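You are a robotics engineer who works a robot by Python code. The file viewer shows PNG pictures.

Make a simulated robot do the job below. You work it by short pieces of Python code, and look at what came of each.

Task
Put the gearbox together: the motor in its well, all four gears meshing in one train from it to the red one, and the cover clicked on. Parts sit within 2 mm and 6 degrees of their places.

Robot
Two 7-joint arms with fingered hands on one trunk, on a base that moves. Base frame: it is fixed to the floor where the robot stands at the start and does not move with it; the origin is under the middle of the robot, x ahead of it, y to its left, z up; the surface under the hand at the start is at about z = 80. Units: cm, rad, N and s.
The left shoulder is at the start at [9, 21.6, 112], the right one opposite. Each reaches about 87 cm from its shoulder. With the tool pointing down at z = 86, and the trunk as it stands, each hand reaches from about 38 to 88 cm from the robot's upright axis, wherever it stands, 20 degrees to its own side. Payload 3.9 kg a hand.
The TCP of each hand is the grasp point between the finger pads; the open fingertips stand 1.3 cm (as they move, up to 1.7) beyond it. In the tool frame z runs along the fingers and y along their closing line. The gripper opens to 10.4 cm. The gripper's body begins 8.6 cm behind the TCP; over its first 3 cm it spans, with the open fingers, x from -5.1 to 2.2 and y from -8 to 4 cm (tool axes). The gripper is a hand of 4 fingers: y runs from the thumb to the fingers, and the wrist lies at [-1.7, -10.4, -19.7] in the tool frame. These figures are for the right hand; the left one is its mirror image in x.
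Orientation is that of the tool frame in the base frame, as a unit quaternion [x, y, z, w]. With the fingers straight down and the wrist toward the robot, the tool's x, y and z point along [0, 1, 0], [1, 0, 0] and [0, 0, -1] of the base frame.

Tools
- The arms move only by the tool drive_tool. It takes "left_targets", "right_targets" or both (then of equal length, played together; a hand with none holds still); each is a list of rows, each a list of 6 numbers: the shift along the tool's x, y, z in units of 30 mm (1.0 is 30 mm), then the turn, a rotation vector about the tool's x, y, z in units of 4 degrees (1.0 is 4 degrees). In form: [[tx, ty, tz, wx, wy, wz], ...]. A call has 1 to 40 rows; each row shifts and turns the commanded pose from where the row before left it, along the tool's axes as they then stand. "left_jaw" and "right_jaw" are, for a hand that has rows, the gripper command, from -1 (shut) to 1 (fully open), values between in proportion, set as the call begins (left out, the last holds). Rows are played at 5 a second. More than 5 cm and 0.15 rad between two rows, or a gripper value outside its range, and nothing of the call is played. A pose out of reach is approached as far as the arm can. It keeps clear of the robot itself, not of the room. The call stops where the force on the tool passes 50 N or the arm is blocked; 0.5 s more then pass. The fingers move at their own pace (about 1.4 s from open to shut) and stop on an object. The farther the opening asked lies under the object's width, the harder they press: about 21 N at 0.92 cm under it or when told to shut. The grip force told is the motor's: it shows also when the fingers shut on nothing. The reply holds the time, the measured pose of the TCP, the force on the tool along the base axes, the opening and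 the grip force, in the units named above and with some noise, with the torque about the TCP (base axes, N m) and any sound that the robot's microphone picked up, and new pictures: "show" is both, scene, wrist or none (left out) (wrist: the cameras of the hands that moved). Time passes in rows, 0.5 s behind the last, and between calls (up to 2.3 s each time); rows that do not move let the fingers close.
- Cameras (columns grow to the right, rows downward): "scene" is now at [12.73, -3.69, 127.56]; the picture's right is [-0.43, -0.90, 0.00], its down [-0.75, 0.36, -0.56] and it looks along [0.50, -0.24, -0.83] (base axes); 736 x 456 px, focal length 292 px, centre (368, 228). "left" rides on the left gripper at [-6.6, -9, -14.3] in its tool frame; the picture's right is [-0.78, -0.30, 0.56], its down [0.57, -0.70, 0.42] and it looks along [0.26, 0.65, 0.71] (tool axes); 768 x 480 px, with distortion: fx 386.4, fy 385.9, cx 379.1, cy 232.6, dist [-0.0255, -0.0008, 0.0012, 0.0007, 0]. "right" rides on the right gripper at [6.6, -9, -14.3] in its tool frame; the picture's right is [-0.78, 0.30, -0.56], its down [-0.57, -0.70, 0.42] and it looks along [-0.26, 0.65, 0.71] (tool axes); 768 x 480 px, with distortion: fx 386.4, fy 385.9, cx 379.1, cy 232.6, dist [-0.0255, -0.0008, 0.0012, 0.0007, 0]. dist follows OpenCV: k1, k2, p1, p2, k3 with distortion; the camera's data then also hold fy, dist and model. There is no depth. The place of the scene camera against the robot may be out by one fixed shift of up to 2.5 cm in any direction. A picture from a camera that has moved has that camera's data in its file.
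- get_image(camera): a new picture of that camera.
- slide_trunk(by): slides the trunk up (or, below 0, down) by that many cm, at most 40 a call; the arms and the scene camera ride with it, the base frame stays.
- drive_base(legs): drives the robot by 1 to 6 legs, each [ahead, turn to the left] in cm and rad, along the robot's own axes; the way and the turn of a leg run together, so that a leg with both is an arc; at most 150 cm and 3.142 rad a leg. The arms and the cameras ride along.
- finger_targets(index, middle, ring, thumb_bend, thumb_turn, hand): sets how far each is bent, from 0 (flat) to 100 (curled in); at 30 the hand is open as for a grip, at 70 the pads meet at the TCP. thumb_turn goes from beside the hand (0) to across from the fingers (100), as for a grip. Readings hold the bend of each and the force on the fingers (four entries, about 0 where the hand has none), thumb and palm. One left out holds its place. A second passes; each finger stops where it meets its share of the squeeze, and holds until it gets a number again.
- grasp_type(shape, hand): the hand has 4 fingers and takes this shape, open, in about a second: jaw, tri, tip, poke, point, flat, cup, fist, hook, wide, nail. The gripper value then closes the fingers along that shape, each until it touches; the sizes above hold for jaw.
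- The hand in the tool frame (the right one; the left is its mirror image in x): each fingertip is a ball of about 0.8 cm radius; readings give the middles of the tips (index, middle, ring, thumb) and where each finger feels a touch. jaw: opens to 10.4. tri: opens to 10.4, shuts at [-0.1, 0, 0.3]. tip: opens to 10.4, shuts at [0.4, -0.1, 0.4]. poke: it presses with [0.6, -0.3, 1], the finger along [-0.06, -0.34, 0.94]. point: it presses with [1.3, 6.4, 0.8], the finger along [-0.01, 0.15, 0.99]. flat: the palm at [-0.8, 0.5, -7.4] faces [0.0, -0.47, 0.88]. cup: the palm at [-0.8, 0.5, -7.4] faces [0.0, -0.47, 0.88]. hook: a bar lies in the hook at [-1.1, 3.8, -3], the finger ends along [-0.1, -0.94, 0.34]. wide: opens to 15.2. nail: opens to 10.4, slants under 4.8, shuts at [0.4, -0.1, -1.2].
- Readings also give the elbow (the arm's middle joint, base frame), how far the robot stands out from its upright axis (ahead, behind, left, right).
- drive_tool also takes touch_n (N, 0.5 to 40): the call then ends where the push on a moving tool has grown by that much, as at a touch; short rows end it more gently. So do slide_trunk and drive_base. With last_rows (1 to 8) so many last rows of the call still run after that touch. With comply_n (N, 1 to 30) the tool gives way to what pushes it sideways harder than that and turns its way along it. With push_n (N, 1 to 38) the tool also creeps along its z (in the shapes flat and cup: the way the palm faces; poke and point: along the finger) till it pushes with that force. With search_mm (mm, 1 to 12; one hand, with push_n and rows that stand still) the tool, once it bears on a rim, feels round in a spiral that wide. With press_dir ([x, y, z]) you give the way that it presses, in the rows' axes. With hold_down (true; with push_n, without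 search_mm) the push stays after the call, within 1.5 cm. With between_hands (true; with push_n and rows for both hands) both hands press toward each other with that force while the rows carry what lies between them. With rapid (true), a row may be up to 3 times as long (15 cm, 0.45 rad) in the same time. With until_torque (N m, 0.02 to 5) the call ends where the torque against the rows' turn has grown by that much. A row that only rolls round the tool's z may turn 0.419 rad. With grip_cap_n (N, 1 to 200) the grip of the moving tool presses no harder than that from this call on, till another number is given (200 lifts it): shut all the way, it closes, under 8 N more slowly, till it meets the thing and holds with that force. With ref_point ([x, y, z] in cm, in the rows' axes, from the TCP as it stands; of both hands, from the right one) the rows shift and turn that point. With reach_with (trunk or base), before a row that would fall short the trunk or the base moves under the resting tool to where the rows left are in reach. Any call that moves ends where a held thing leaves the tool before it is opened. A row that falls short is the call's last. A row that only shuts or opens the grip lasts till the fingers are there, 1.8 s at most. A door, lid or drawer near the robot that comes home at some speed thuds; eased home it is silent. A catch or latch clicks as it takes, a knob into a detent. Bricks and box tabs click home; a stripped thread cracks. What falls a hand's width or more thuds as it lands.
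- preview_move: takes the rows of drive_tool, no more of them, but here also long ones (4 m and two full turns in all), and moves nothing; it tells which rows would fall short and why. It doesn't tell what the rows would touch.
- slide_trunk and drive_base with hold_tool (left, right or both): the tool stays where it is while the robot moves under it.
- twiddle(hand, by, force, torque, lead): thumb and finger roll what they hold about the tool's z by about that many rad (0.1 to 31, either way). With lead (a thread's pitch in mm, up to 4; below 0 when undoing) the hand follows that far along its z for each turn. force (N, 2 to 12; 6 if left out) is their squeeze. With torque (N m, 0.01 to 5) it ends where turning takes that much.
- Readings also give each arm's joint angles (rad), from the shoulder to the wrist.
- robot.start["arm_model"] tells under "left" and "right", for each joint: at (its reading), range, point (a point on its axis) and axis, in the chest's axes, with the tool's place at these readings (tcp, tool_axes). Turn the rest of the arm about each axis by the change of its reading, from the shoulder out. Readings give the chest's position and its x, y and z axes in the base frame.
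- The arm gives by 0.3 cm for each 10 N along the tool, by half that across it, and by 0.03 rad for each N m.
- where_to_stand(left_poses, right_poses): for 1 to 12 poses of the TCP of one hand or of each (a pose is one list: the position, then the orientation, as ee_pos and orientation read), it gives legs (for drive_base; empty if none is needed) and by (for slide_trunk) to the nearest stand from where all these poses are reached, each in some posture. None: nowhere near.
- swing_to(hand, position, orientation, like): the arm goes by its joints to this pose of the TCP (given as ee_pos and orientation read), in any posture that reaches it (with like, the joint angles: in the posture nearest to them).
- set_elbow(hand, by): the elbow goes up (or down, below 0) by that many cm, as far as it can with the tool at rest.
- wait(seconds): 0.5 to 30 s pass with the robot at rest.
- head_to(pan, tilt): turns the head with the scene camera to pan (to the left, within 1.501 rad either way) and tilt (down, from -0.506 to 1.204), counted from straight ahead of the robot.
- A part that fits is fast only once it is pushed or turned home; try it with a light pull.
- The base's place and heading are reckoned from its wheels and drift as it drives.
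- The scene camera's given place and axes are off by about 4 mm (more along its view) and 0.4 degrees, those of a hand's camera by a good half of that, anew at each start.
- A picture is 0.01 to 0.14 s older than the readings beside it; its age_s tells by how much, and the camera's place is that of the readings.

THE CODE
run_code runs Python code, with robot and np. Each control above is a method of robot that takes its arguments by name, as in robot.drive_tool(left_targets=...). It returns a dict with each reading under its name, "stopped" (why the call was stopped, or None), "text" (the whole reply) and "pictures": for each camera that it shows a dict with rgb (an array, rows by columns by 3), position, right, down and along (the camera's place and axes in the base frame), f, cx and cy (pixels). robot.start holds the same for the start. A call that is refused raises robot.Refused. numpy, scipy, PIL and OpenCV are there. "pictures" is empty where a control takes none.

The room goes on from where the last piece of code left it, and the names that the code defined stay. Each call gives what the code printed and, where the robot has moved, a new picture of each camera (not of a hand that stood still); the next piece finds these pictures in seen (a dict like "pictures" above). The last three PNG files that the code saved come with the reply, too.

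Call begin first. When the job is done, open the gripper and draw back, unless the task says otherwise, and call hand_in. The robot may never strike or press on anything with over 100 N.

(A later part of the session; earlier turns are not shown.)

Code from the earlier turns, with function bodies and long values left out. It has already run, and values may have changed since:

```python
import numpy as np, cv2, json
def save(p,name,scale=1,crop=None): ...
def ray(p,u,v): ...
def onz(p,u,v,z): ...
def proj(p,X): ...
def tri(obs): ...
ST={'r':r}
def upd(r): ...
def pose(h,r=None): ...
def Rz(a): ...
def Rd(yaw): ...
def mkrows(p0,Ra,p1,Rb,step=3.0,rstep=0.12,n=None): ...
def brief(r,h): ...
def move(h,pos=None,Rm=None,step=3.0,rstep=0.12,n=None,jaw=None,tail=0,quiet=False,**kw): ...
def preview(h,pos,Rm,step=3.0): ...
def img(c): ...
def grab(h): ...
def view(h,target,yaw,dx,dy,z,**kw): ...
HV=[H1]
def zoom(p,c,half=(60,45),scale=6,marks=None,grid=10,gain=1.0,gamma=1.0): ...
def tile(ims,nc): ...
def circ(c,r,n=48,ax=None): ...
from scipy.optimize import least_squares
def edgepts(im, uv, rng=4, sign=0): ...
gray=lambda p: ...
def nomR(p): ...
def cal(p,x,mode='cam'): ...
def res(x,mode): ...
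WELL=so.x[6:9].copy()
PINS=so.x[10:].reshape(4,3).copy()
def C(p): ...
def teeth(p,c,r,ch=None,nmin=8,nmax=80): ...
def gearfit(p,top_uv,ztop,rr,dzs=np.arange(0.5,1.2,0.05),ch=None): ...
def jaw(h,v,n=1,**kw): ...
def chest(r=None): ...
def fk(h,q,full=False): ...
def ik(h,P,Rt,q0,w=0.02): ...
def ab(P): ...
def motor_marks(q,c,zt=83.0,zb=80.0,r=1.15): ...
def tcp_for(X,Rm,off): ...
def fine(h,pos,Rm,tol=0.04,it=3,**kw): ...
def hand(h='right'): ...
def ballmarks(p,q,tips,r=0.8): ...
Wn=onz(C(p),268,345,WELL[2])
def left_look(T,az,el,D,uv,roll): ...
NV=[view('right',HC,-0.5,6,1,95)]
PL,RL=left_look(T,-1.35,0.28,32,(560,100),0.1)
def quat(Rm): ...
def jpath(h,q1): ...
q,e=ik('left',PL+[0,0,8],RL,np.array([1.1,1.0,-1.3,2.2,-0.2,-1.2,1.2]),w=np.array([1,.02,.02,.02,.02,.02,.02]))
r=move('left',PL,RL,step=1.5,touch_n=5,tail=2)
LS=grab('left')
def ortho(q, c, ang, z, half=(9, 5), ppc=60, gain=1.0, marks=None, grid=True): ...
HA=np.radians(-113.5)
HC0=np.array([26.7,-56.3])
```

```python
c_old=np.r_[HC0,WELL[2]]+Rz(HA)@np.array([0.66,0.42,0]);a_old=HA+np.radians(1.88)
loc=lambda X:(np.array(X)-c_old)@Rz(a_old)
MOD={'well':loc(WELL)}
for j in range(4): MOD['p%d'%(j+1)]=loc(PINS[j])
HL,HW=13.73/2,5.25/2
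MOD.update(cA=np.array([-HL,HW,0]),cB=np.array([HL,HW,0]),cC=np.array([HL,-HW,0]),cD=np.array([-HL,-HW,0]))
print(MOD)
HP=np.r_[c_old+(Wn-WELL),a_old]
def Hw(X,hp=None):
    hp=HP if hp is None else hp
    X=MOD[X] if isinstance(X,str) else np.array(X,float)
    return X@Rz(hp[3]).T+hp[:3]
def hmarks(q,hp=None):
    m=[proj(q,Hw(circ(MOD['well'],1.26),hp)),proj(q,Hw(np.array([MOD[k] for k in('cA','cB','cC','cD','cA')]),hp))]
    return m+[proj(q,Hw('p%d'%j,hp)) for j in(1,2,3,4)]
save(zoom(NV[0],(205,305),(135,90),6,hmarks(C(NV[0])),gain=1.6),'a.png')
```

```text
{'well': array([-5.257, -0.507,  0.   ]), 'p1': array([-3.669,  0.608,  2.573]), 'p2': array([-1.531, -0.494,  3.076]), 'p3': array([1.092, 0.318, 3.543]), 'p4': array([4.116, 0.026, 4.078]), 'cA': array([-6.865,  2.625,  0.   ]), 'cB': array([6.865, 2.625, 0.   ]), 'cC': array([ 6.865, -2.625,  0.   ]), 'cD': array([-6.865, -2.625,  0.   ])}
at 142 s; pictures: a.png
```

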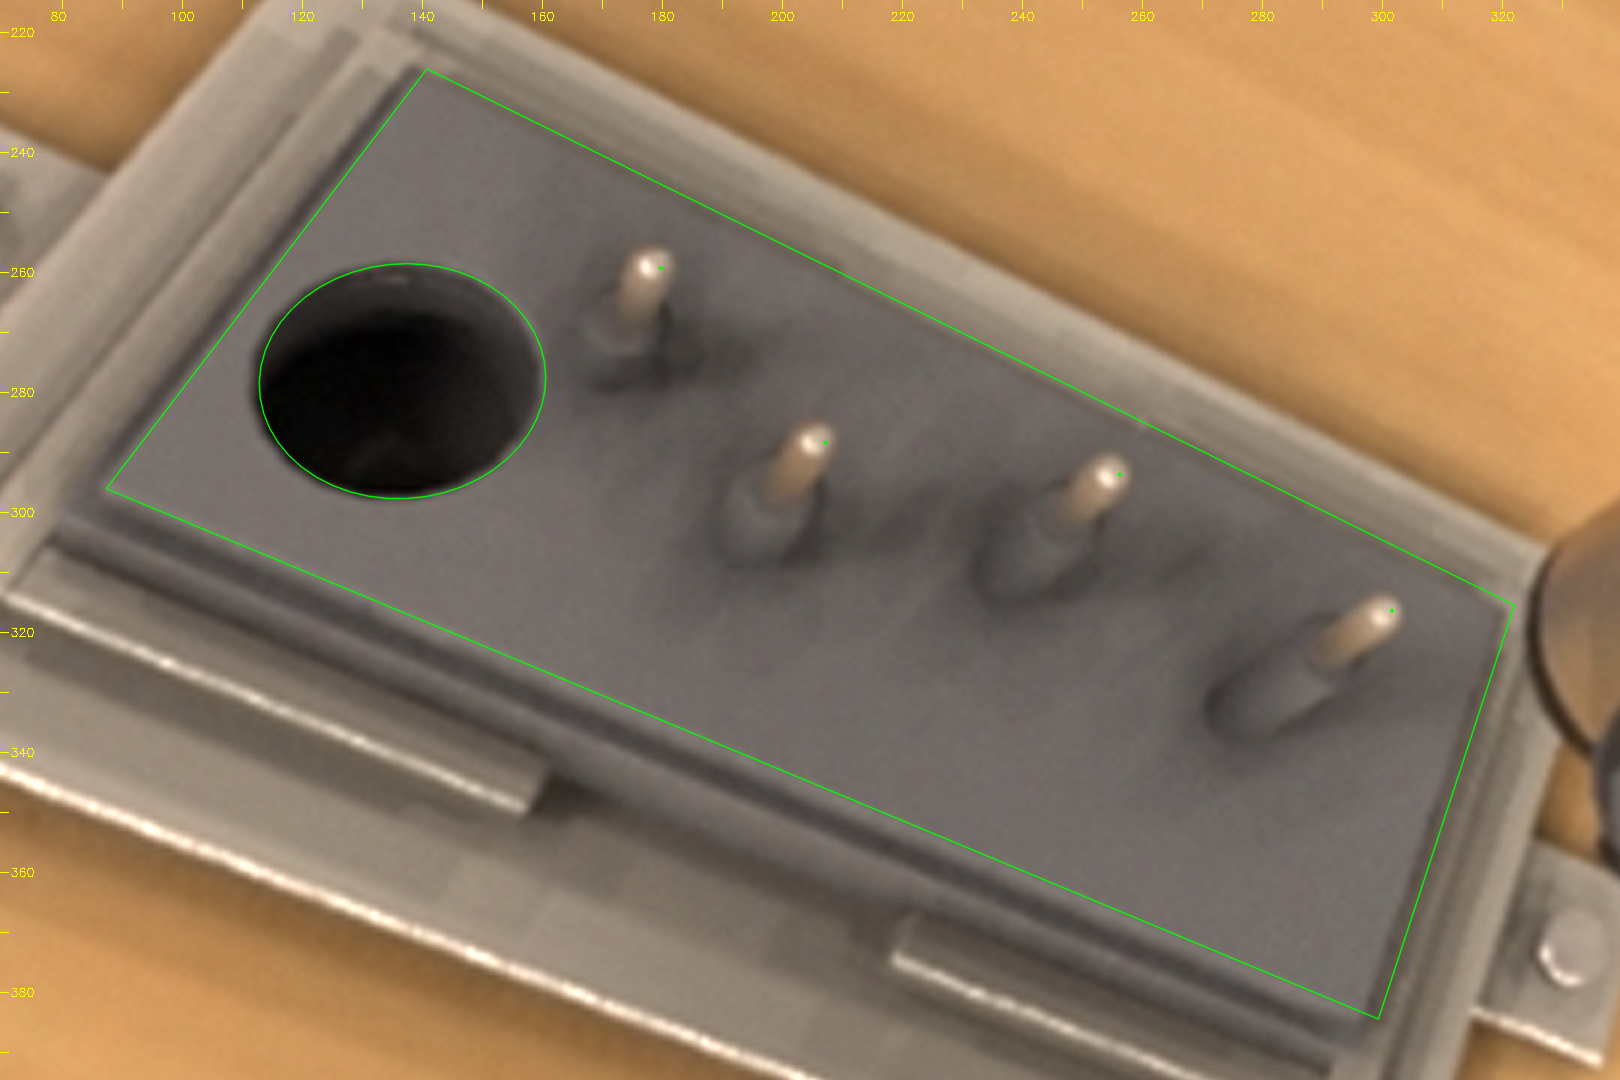

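```python
def fit_hp(obs,hp0,sig=(1,1,0.05,0.02)):
    def f(x):
        return np.concatenate([proj(q,Hw(k,x))-np.array(uv) for q,d in obs for k,uv in d.items()]+[(x-hp0)/np.array(sig)*0.4])
    so=least_squares(f,hp0);print('hp',so.x,'rms',np.sqrt(np.mean(so.fun[:-4]**2)).round(2));return so.x
def fit_cam(p,d,hp=None,sig=(0.4,0.008)):
    def f(x):
        q=cal(p,x,'cam'); return np.concatenate([proj(q,Hw(k,hp))-np.array(uv) for k,uv in d.items()]+[x[:3]/sig[0]*0.4,x[3:]/sig[1]*0.4])
    so=least_squares(f,np.zeros(6));print('cam',so.x,'rms',np.sqrt(np.mean(so.fun[:-6]**2)).round(2));return cal(p,so.x,'cam'),so.x
HP=fit_hp([(C(NV[0]),dict(p1=(177.6,259.4),p2=(205.4,288.8),p3=(254.3,294),p4=(299.5,317.5),well=(135.5,277.7)))],HP)
LOBS=dict(p1=(552.8,117.6),p2=(563.3,85.8),p3=(557.3,68.6),p4=(562.2,40.6),well=(589.8,142.3),cD=(610.8,142.5),cC=(633.5,24.5),cA=(555,179.5),cB=(585.3,70.3))
LQ,XL=fit_cam(LS,LOBS)
def Lq(p):
    q=dict(LQ);q['rgb']=p['rgb'];return q
def upright(q,c,half=(4,3.5),ppc=100,marks=None,gain=1.0):
    c=np.array(c,float);d=c-q['position'];D=np.linalg.norm(d);d/=D
    eu=np.cross(d,[0,0,1.]);eu/=np.linalg.norm(eu);ev=np.cross(eu,d)
    W,Hh=int(2*half[0]*ppc),int(2*half[1]*ppc)
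    U,V=np.meshgrid((np.arange(W)-W/2)/ppc,-(np.arange(Hh)-Hh/2)/ppc)
    X=c+U[...,None]*eu+V[...,None]*ev
    uv=proj(q,X.reshape(-1,3)).reshape(Hh,W,2).astype(np.float32)
    im=np.ascontiguousarray(np.clip(cv2.remap(q['rgb'],uv[...,0],uv[...,1],cv2.INTER_CUBIC)*float(gain),0,255).astype(np.uint8))
    for k in range(-int(half[0]),int(half[0])+1):
        x=int(W/2+k*ppc);cv2.line(im,(x,0),(x,8),(255,255,0),1);cv2.putText(im,str(k),(x-6,20),0,0.4,(255,255,0),1)
    for k in range(-int(half[1]),int(half[1])+1):
        y=int(Hh/2-k*ppc);cv2.line(im,(0,y),(8,y),(255,255,0),1);cv2.putText(im,str(k),(10,y+4),0,0.4,(255,255,0),1)
    for m in marks or []:
        col=(0,255,0)
        if isinstance(m,tuple): m,col=m
        m=np.atleast_2d(np.array(m,float))-q['position'];m=m*(D/(m@d))[:,None]
        P=np.stack([W/2+m@eu*ppc,Hh/2-m@ev*ppc],1)
        if len(P)==1: cv2.circle(im,tuple((P[0]*16).astype(int)),32,col,-1,cv2.LINE_AA,4)
        else: cv2.polylines(im,[(P*16).astype(np.int32)],False,col,1,cv2.LINE_AA,4)
    return im
RW=Rd(-0.3)
Pw=tcp_for(Hw('well'),RW,[-0.02,-0.05,2.65])
r=move('right',Pw+[0,0,6],RW,step=2)
r=move('right',Pw+[0,0,2],RW,step=1,touch_n=4,tail=2)
pr=grab('right');pl=grab('left')
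t,Rm=pr['tool']
mm=[circ(t+Rm@np.array([-0.02,-0.05,z]),1.2) for z in(-0.2,2.6)]
save(tile([upright(Lq(pl),Hw('well')+[0,0,3],(4,4.5),100,[Hw(circ(MOD['well'],1.26))]+mm,1.3),zoom(pr,(340,325),(75,75),6,hmarks(C(pr))+[proj(C(pr),m) for m in mm],gain=1.5)],2),'a.png')
```

```text
hp [ 26.246 -57.28   83.221  -1.955] rms 0.19
cam [-0.116  0.294 -0.602 -0.012  0.    -0.003] rms 0.48
t=144.1 right pos=[ 27.86 -52.28  91.94] yaw=-0.301 z=[-0.003 -0.002 -1.   ] F=[-0.1, -0.3, -0.5] w=1.6 g=7.9 stop=None
    ["right joints allow a turn about the tool's z of: [2.269, -3.491]"]
t=146.3 right pos=[ 27.59 -52.3   87.91] yaw=-0.301 z=[-0.002 -0.001 -1.   ] F=[0.2, 0.3, -1.0] w=1.63 g=8.2 stop=None
    ["right joints allow a turn about the tool's z of: [2.269, -3.491]"]
at 146 s; pictures: scene, right, a.png
```

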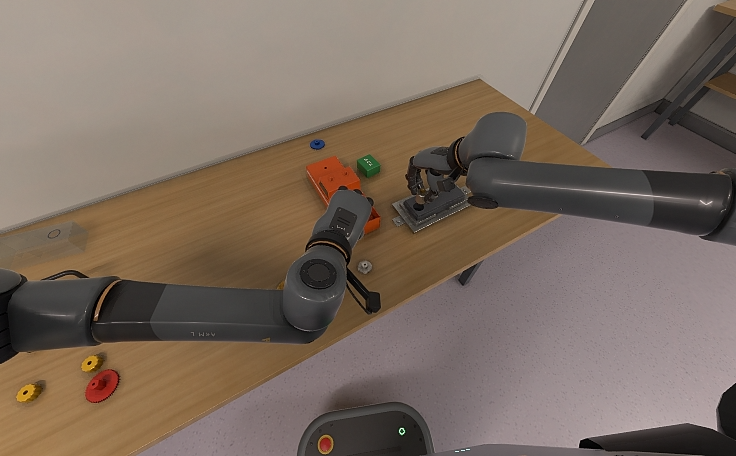

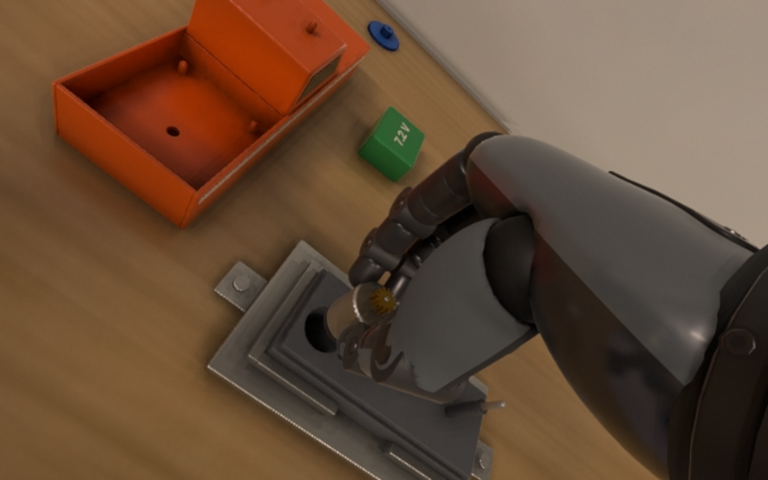

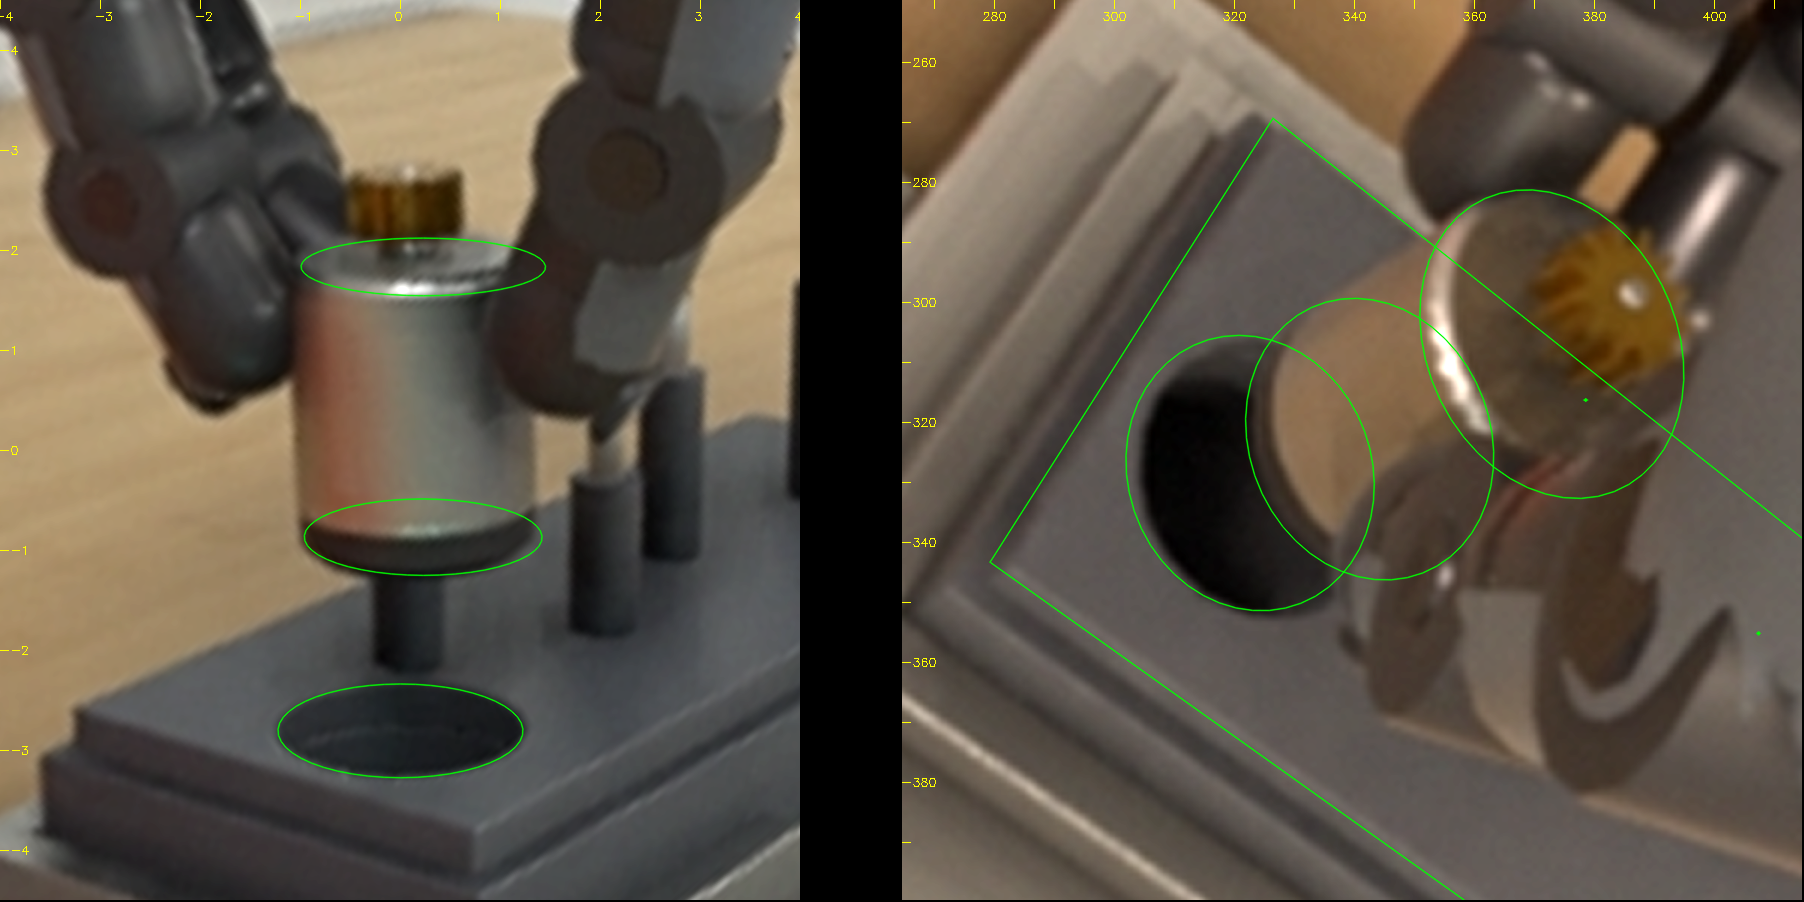

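```python
def look_motor():
    pr=grab('right');pl=grab('left')
    t,Rm=pr['tool']
    mm=[circ(t+Rm@np.array([-0.02,-0.05,z]),1.2) for z in(-0.2,2.6)]
    save(tile([upright(Lq(pl),Hw('well')+[0,0,2],(4,4.5),100,[Hw(circ(MOD['well'],1.26))],1.3),zoom(pr,(340,325),(75,75),6,hmarks(C(pr))+[proj(C(pr),m) for m in mm],gain=1.5)],2),'a.png')
    return pr,pl
r=move('right',Pw+[0,0,0.5],RW,step=0.5,touch_n=3,tail=2)
fine('right',Pw+[0,0,0.5],RW,it=2)
look_motor();print(Pw)
```

```text
t=147.7 right pos=[ 27.89 -52.12  86.3 ] yaw=-0.304 z=[ 0.004  0.001 -1.   ] F=[0.2, 0.6, -0.1] w=1.56 g=7.9 stop=None
    ["right joints allow a turn about the tool's z of: [2.269, -3.491]"]
t=149.5 right pos=[ 27.78 -52.19  86.4 ] yaw=-0.299 z=[-0.003  0.    -1.   ] F=[1.4, 1.8, -0.3] w=1.58 g=8.0 stop=None
    ["right joints allow a turn about the tool's z of: [2.269, -3.491]"]
[ 27.798 -52.212  85.871]
at 149 s; pictures: scene, right, a.png
```

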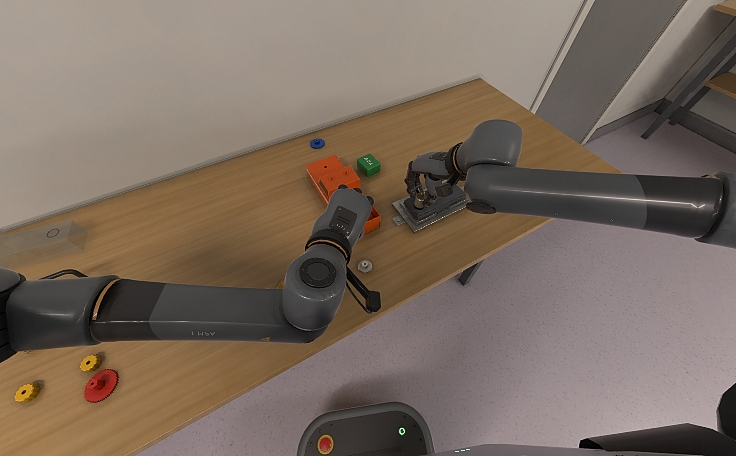

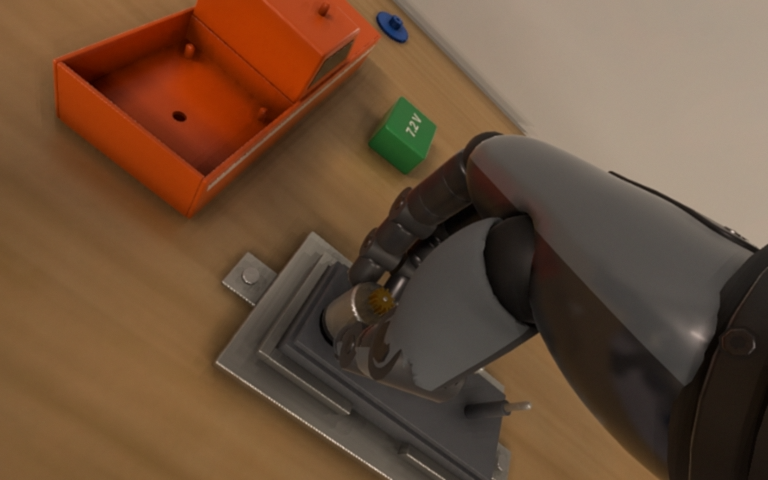

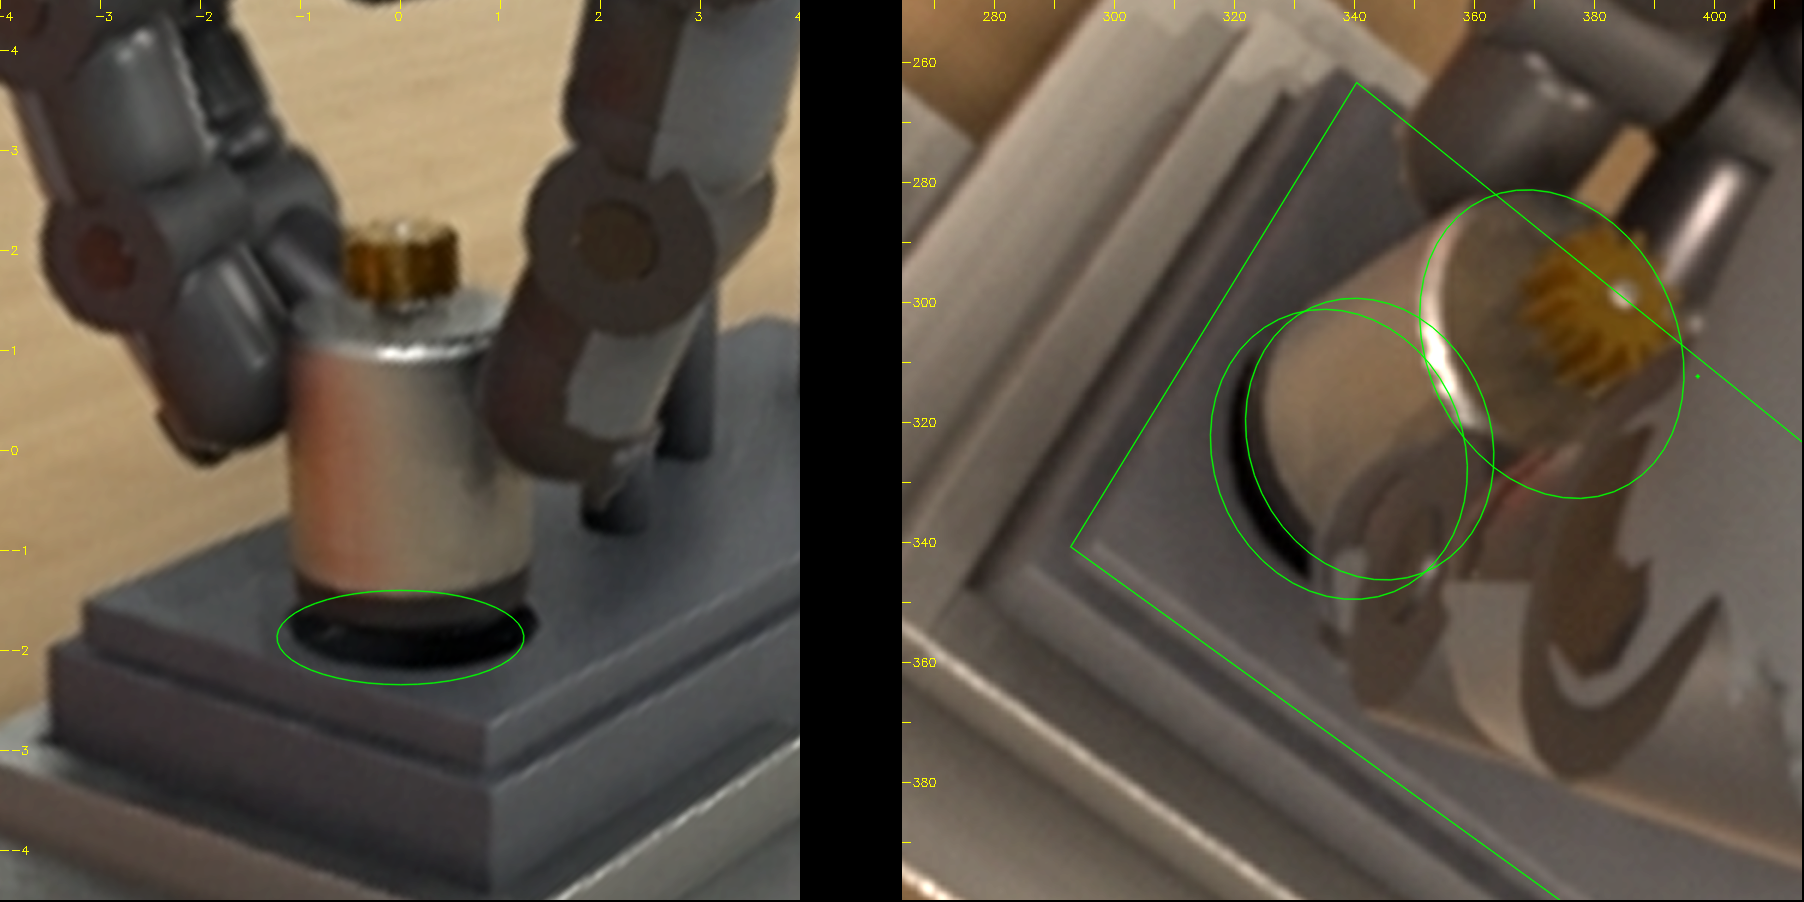

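```python
hand()
r=move('right',Pw+[0,0,3],RW,step=0.8)
RW=Rd(0.35)
Pw=tcp_for(Hw('well'),RW,[-0.02,-0.05,2.65])
r=move('right',Pw+[0,0,3],RW);hand()
r=move('right',Pw+[0,0,0.6],RW,step=0.6,touch_n=3,tail=1)
fine('right',Pw+[0,0,0.5],RW,it=2)
look_motor();hand();print(ST['r']['right_joint angles'],ST['r']['chest position'])
```

```text
tips [[0.81, 1.55, 0.42], [-1.12, 1.38, 0.39], [-3.02, -0.39, -6.38], [0.0, -1.93, 0.35]] ff [4.4, 5.1, 0.0, 0.0, 6.2, 0.1] w 1.58 g 8.0 [('right_touch', [[0.63, 0.99, 0.38], [-1.16, 0.95, 0.45], None, [0.02, -1.23, 0.28]])]
t=150.8 right pos=[ 27.6  -52.2   89.01] yaw=-0.304 z=[ 0.003  0.002 -1.   ] F=[0.8, -0.4, -0.6] w=1.64 g=7.8 stop=None
    ["right joints allow a turn about the tool's z of: [2.269, -3.491]"]
t=152.4 right pos=[ 27.95 -52.13  88.76] yaw=0.353 z=[ 0.001  0.002 -1.   ] F=[-0.3, 0.3, -0.1] w=1.64 g=8.0 stop=None
    ["right joints allow a turn about the tool's z of: [2.967, -2.793]"]
  tips [[0.81, 1.55, 0.42], [-1.08, 1.29, 0.37], [-2.98, -0.43, -6.47], [-0.02, -1.77, 0.2]] ff [4.4, 4.0, 0.0, 0.0, 7.2, 0.0] w 1.64 g 8.0 [('right_touch', [[0.63, 1.0, 0.45], [-0.69, 1.08, 0.38], None, [-0.07, -1.23, 0.26]])]
t=153.6 right pos=[ 27.65 -52.29  86.57] yaw=0.353 z=[ 0.  0. -1.] F=[0.7, 0.7, 0.2] w=1.64 g=7.6 stop=None
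    ["right joints allow a turn about the tool's z of: [2.967, -2.793]"]
t=154.9 right pos=[ 27.62 -52.19  86.35] yaw=0.354 z=[ 0.004 -0.008 -1.   ] F=[-0.1, -0.3, 0.0] w=1.68 g=8.3 stop=None
    ["right joints allow a turn about the tool's z of: [2.967, -2.793]"]
  tips [[0.81, 1.55, 0.42], [-1.09, 1.35, 0.31], [-2.98, -0.43, -6.47], [0.12, -1.91, 0.33]] ff [4.4, 3.9, 0.0, 0.0, 7.1, 0.1] w 1.68 g 8.3 [('right_touch', [[0.58, 1.01, 0.33], [-0.69, 0.91, 0.34], None, [0.13, -1.22, 0.31]])]
[0.953, 1.279, -1.183, 1.897, 1.676, -0.705, -0.442] [0.02, 0.0, 118.37]
at 155 s; pictures: scene, right, a.png
```

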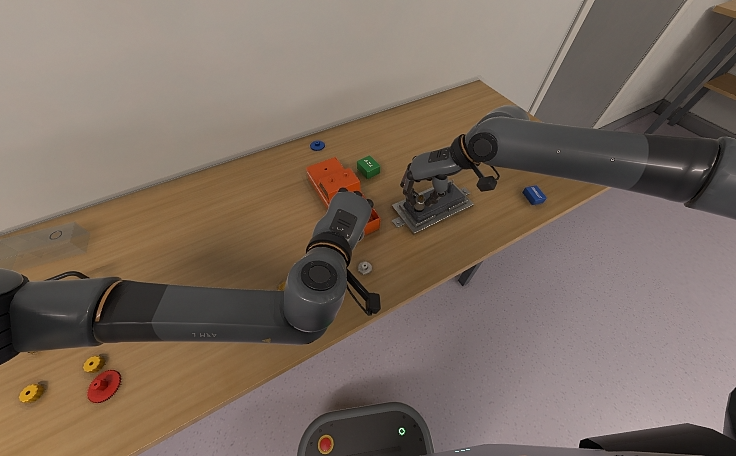

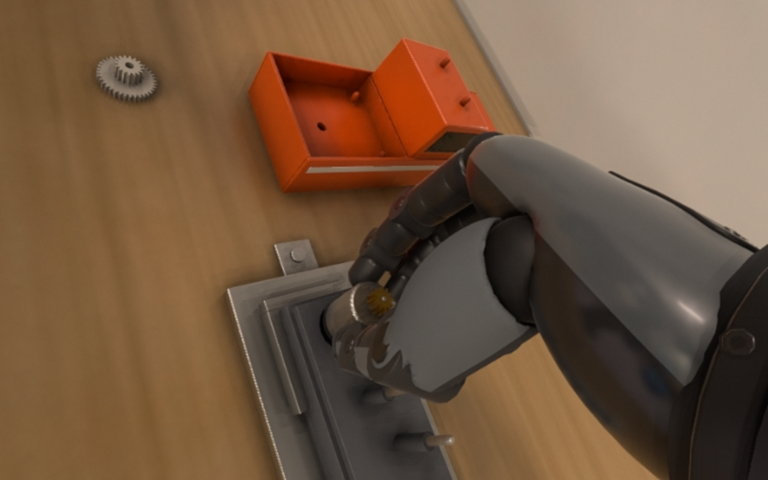

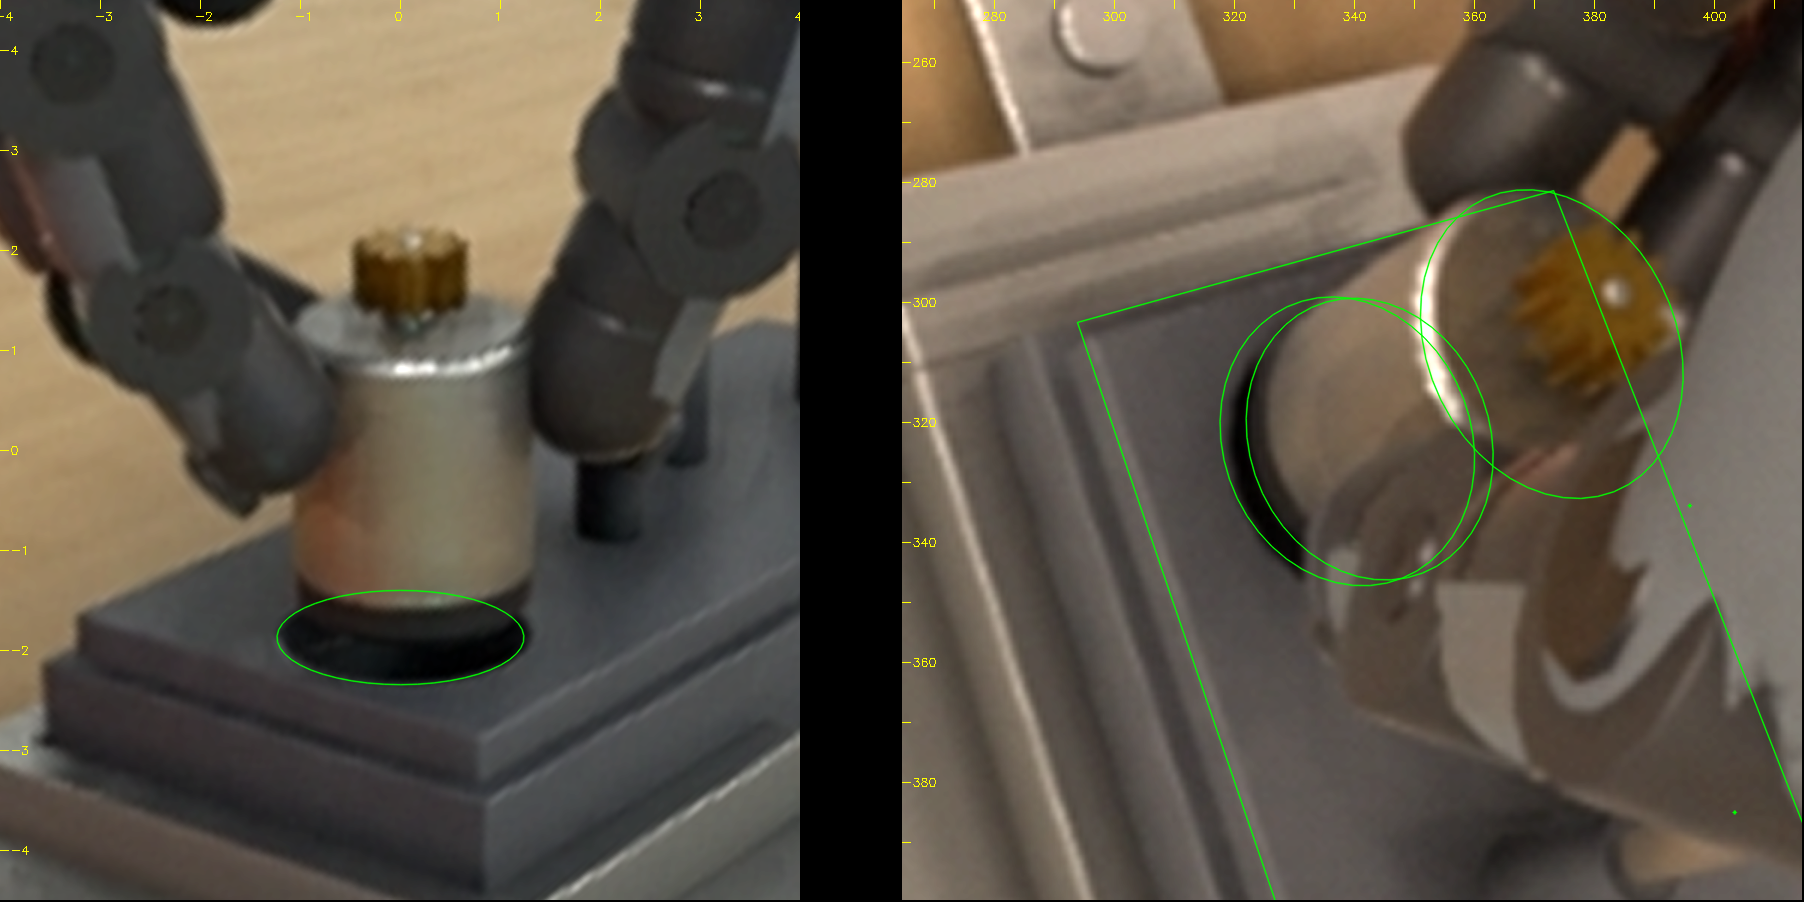

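```python
def rel(h,d,n=1,rot=0.0,tail=0,quiet=False,**kw):
    # shift d (base axes, cm) and yaw rot (about base z) of the commanded pose
    p,Ra=pose(h)
    rows=mkrows(p,Ra,p+np.array(d,float),Rz(rot)@Ra,n=n)+[[0.]*6]*tail
    r=upd(robot.drive_tool(**{h+'_targets':rows},**kw))
    if not quiet: brief(r,h)
    return r
r=rel('right',[0.09,0.0,0])
r=rel('right',[0,0,-1.0],n=7,touch_n=3,tail=2)
look_motor();hand()
```

```text
t=155.3 right pos=[ 27.85 -52.07  86.12] yaw=0.354 z=[ 0.004 -0.005 -1.   ] F=[1.2, -0.2, -0.5] w=1.65 g=8.0 stop=None
    ["right joints allow a turn about the tool's z of: [2.967, -2.793]"]
t=157.3 right pos=[ 27.96 -52.23  85.3 ] yaw=0.354 z=[ 0.004 -0.005 -1.   ] F=[1.3, 0.2, -0.2] w=1.64 g=8.5 stop=None
    ["right joints allow a turn about the tool's z of: [2.094, -2.793]"]
  tips [[0.81, 1.55, 0.42], [-1.1, 1.24, 0.45], [-2.98, -0.43, -6.47], [0.03, -1.9, 0.29]] ff [4.0, 3.9, 0.0, 0.1, 6.4, 0.0] w 1.64 g 8.5 [('right_touch', [[0.6, 0.98, 0.49], [-0.71, 0.92, 0.41], None, [0.03, -1.14, 0.33]])]
at 157 s; pictures: scene, right, a.png
```

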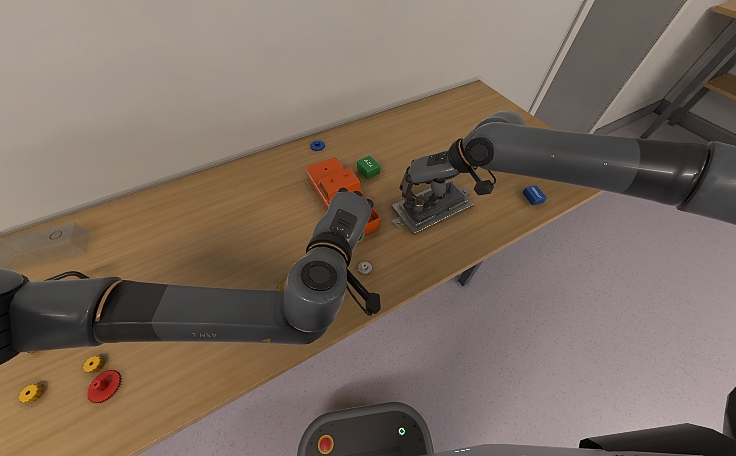

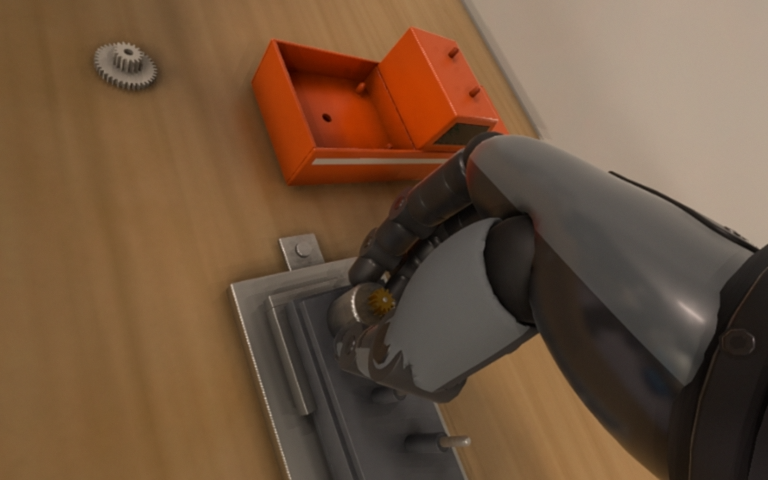

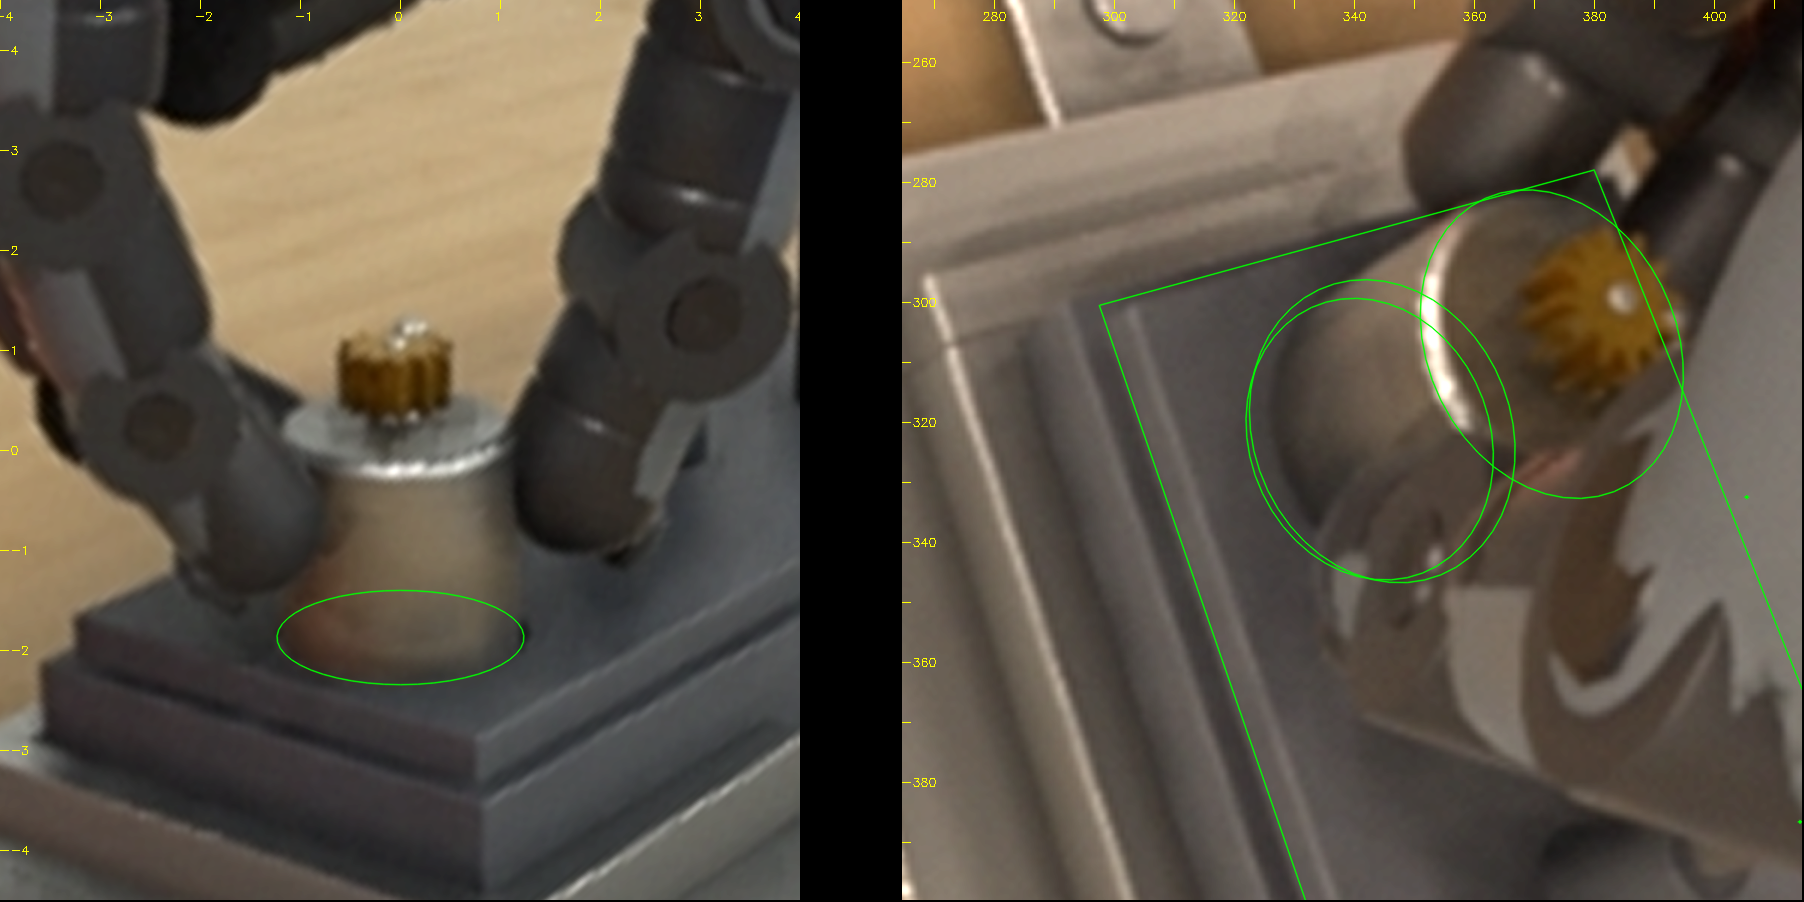

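```python
r=rel('right',[-0.03,0,-0.85],n=6,touch_n=3,tail=2)
look_motor();hand()
```

```text
t=159.1 right pos=[ 27.92 -52.16  84.45] yaw=0.354 z=[ 0.004 -0.005 -1.   ] F=[0.2, -0.8, 0.9] w=1.64 g=7.7 stop=None
    ["right joints allow a turn about the tool's z of: [1.92, -2.793]"]
  tips [[0.81, 1.55, 0.42], [-1.1, 1.24, 0.45], [-2.98, -0.43, -6.47], [0.03, -1.9, 0.29]] ff [4.0, 4.0, 0.0, 0.0, 8.1, 0.0] w 1.64 g 7.7 [('right_touch', [[0.62, 0.97, 0.46], [-0.7, 0.91, 0.39], None, [0.14, -1.41, 0.45]])]
at 159 s; pictures: scene, right, a.png
```

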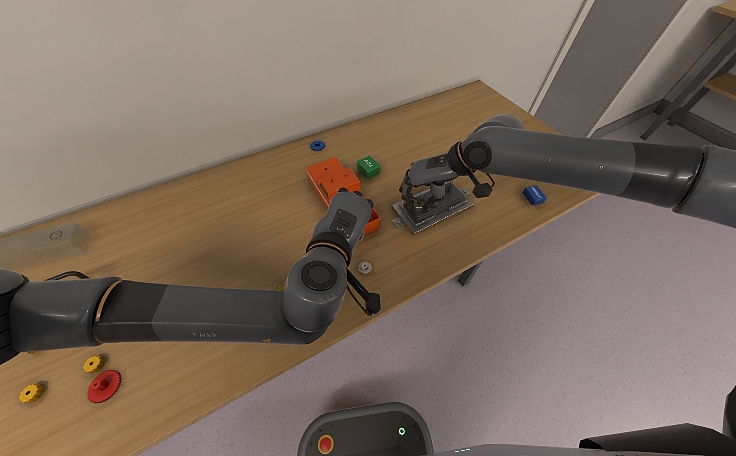

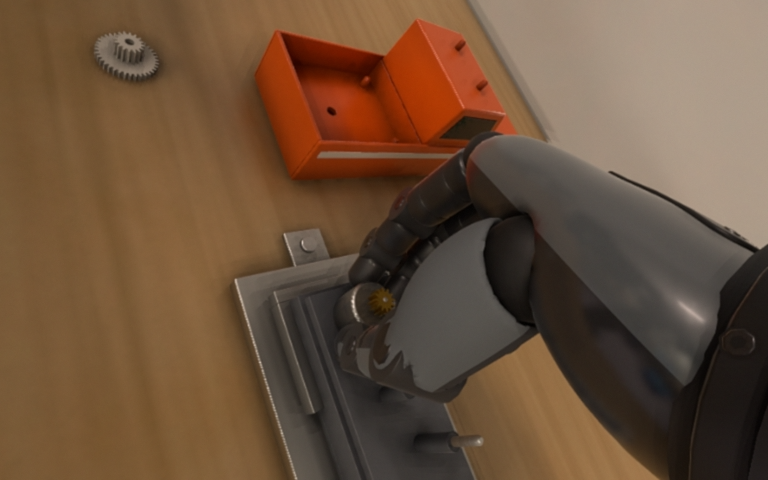

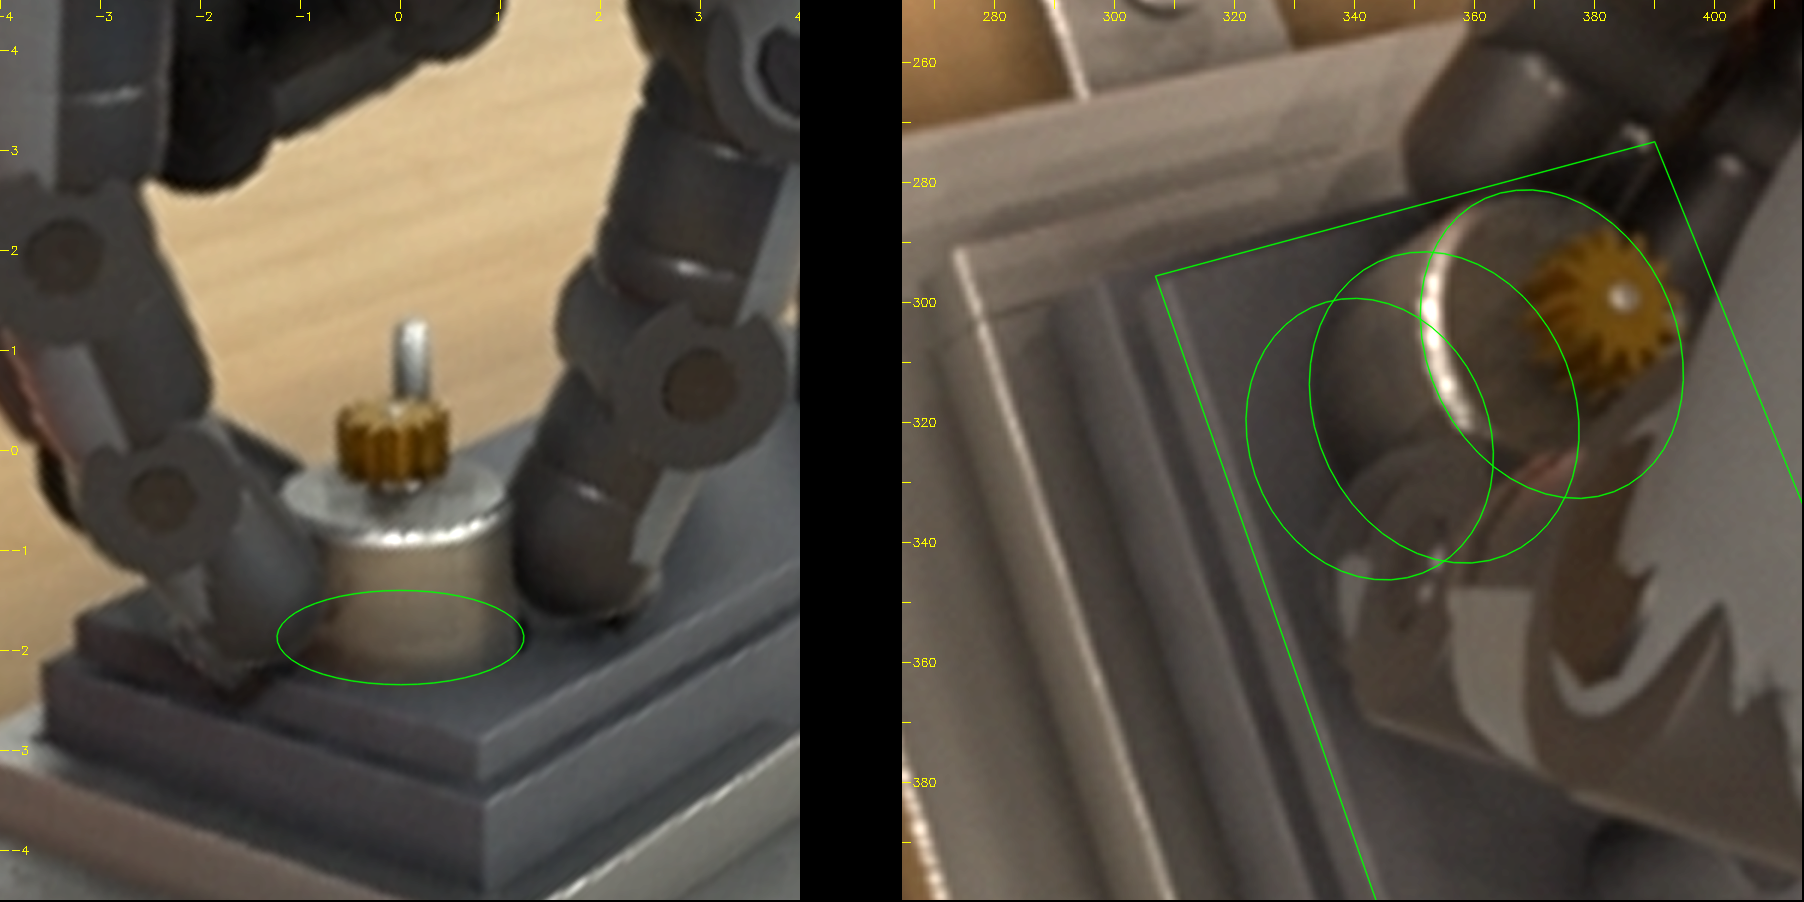

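```python
r=rel('right',[0,0,0.1])
r=jaw('right',-0.42,2);brief(r,'right');hand()
r=rel('right',[0,0,4],n=4,tail=1)
look_motor();
```

```text
t=159.6 right pos=[ 27.89 -52.16  84.48] yaw=0.354 z=[ 0.003 -0.007 -1.   ] F=[0.7, -0.1, -0.6] w=1.64 g=8.3 stop=None
    ["right joints allow a turn about the tool's z of: [1.92, -2.793]"]
t=161.0 right pos=[ 27.81 -52.15  84.65] yaw=0.354 z=[ 0.004 -0.005 -1.   ] F=[0.0, 0.7, 0.6] w=2.88 g=0.0 stop=None
    ["right joints allow a turn about the tool's z of: [1.92, -2.793]"]
  tips [[0.84, 2.18, 0.37], [-1.14, 2.2, 0.37], [-3.01, -0.72, -5.52], [0.06, -2.4, 0.31]] ff [0.0, 0.0, 0.0, 0.0, 0.0, 0.0] w 2.88 g 0.0 []
t=162.4 right pos=[ 27.8  -52.12  88.54] yaw=0.354 z=[ 0.004 -0.005 -1.   ] F=[-0.2, 0.0, -0.8] w=2.88 g=0.1 stop=None
    ["right joints allow a turn about the tool's z of: [2.967, -2.793]"]
at 162 s; pictures: scene, right, a.png
```

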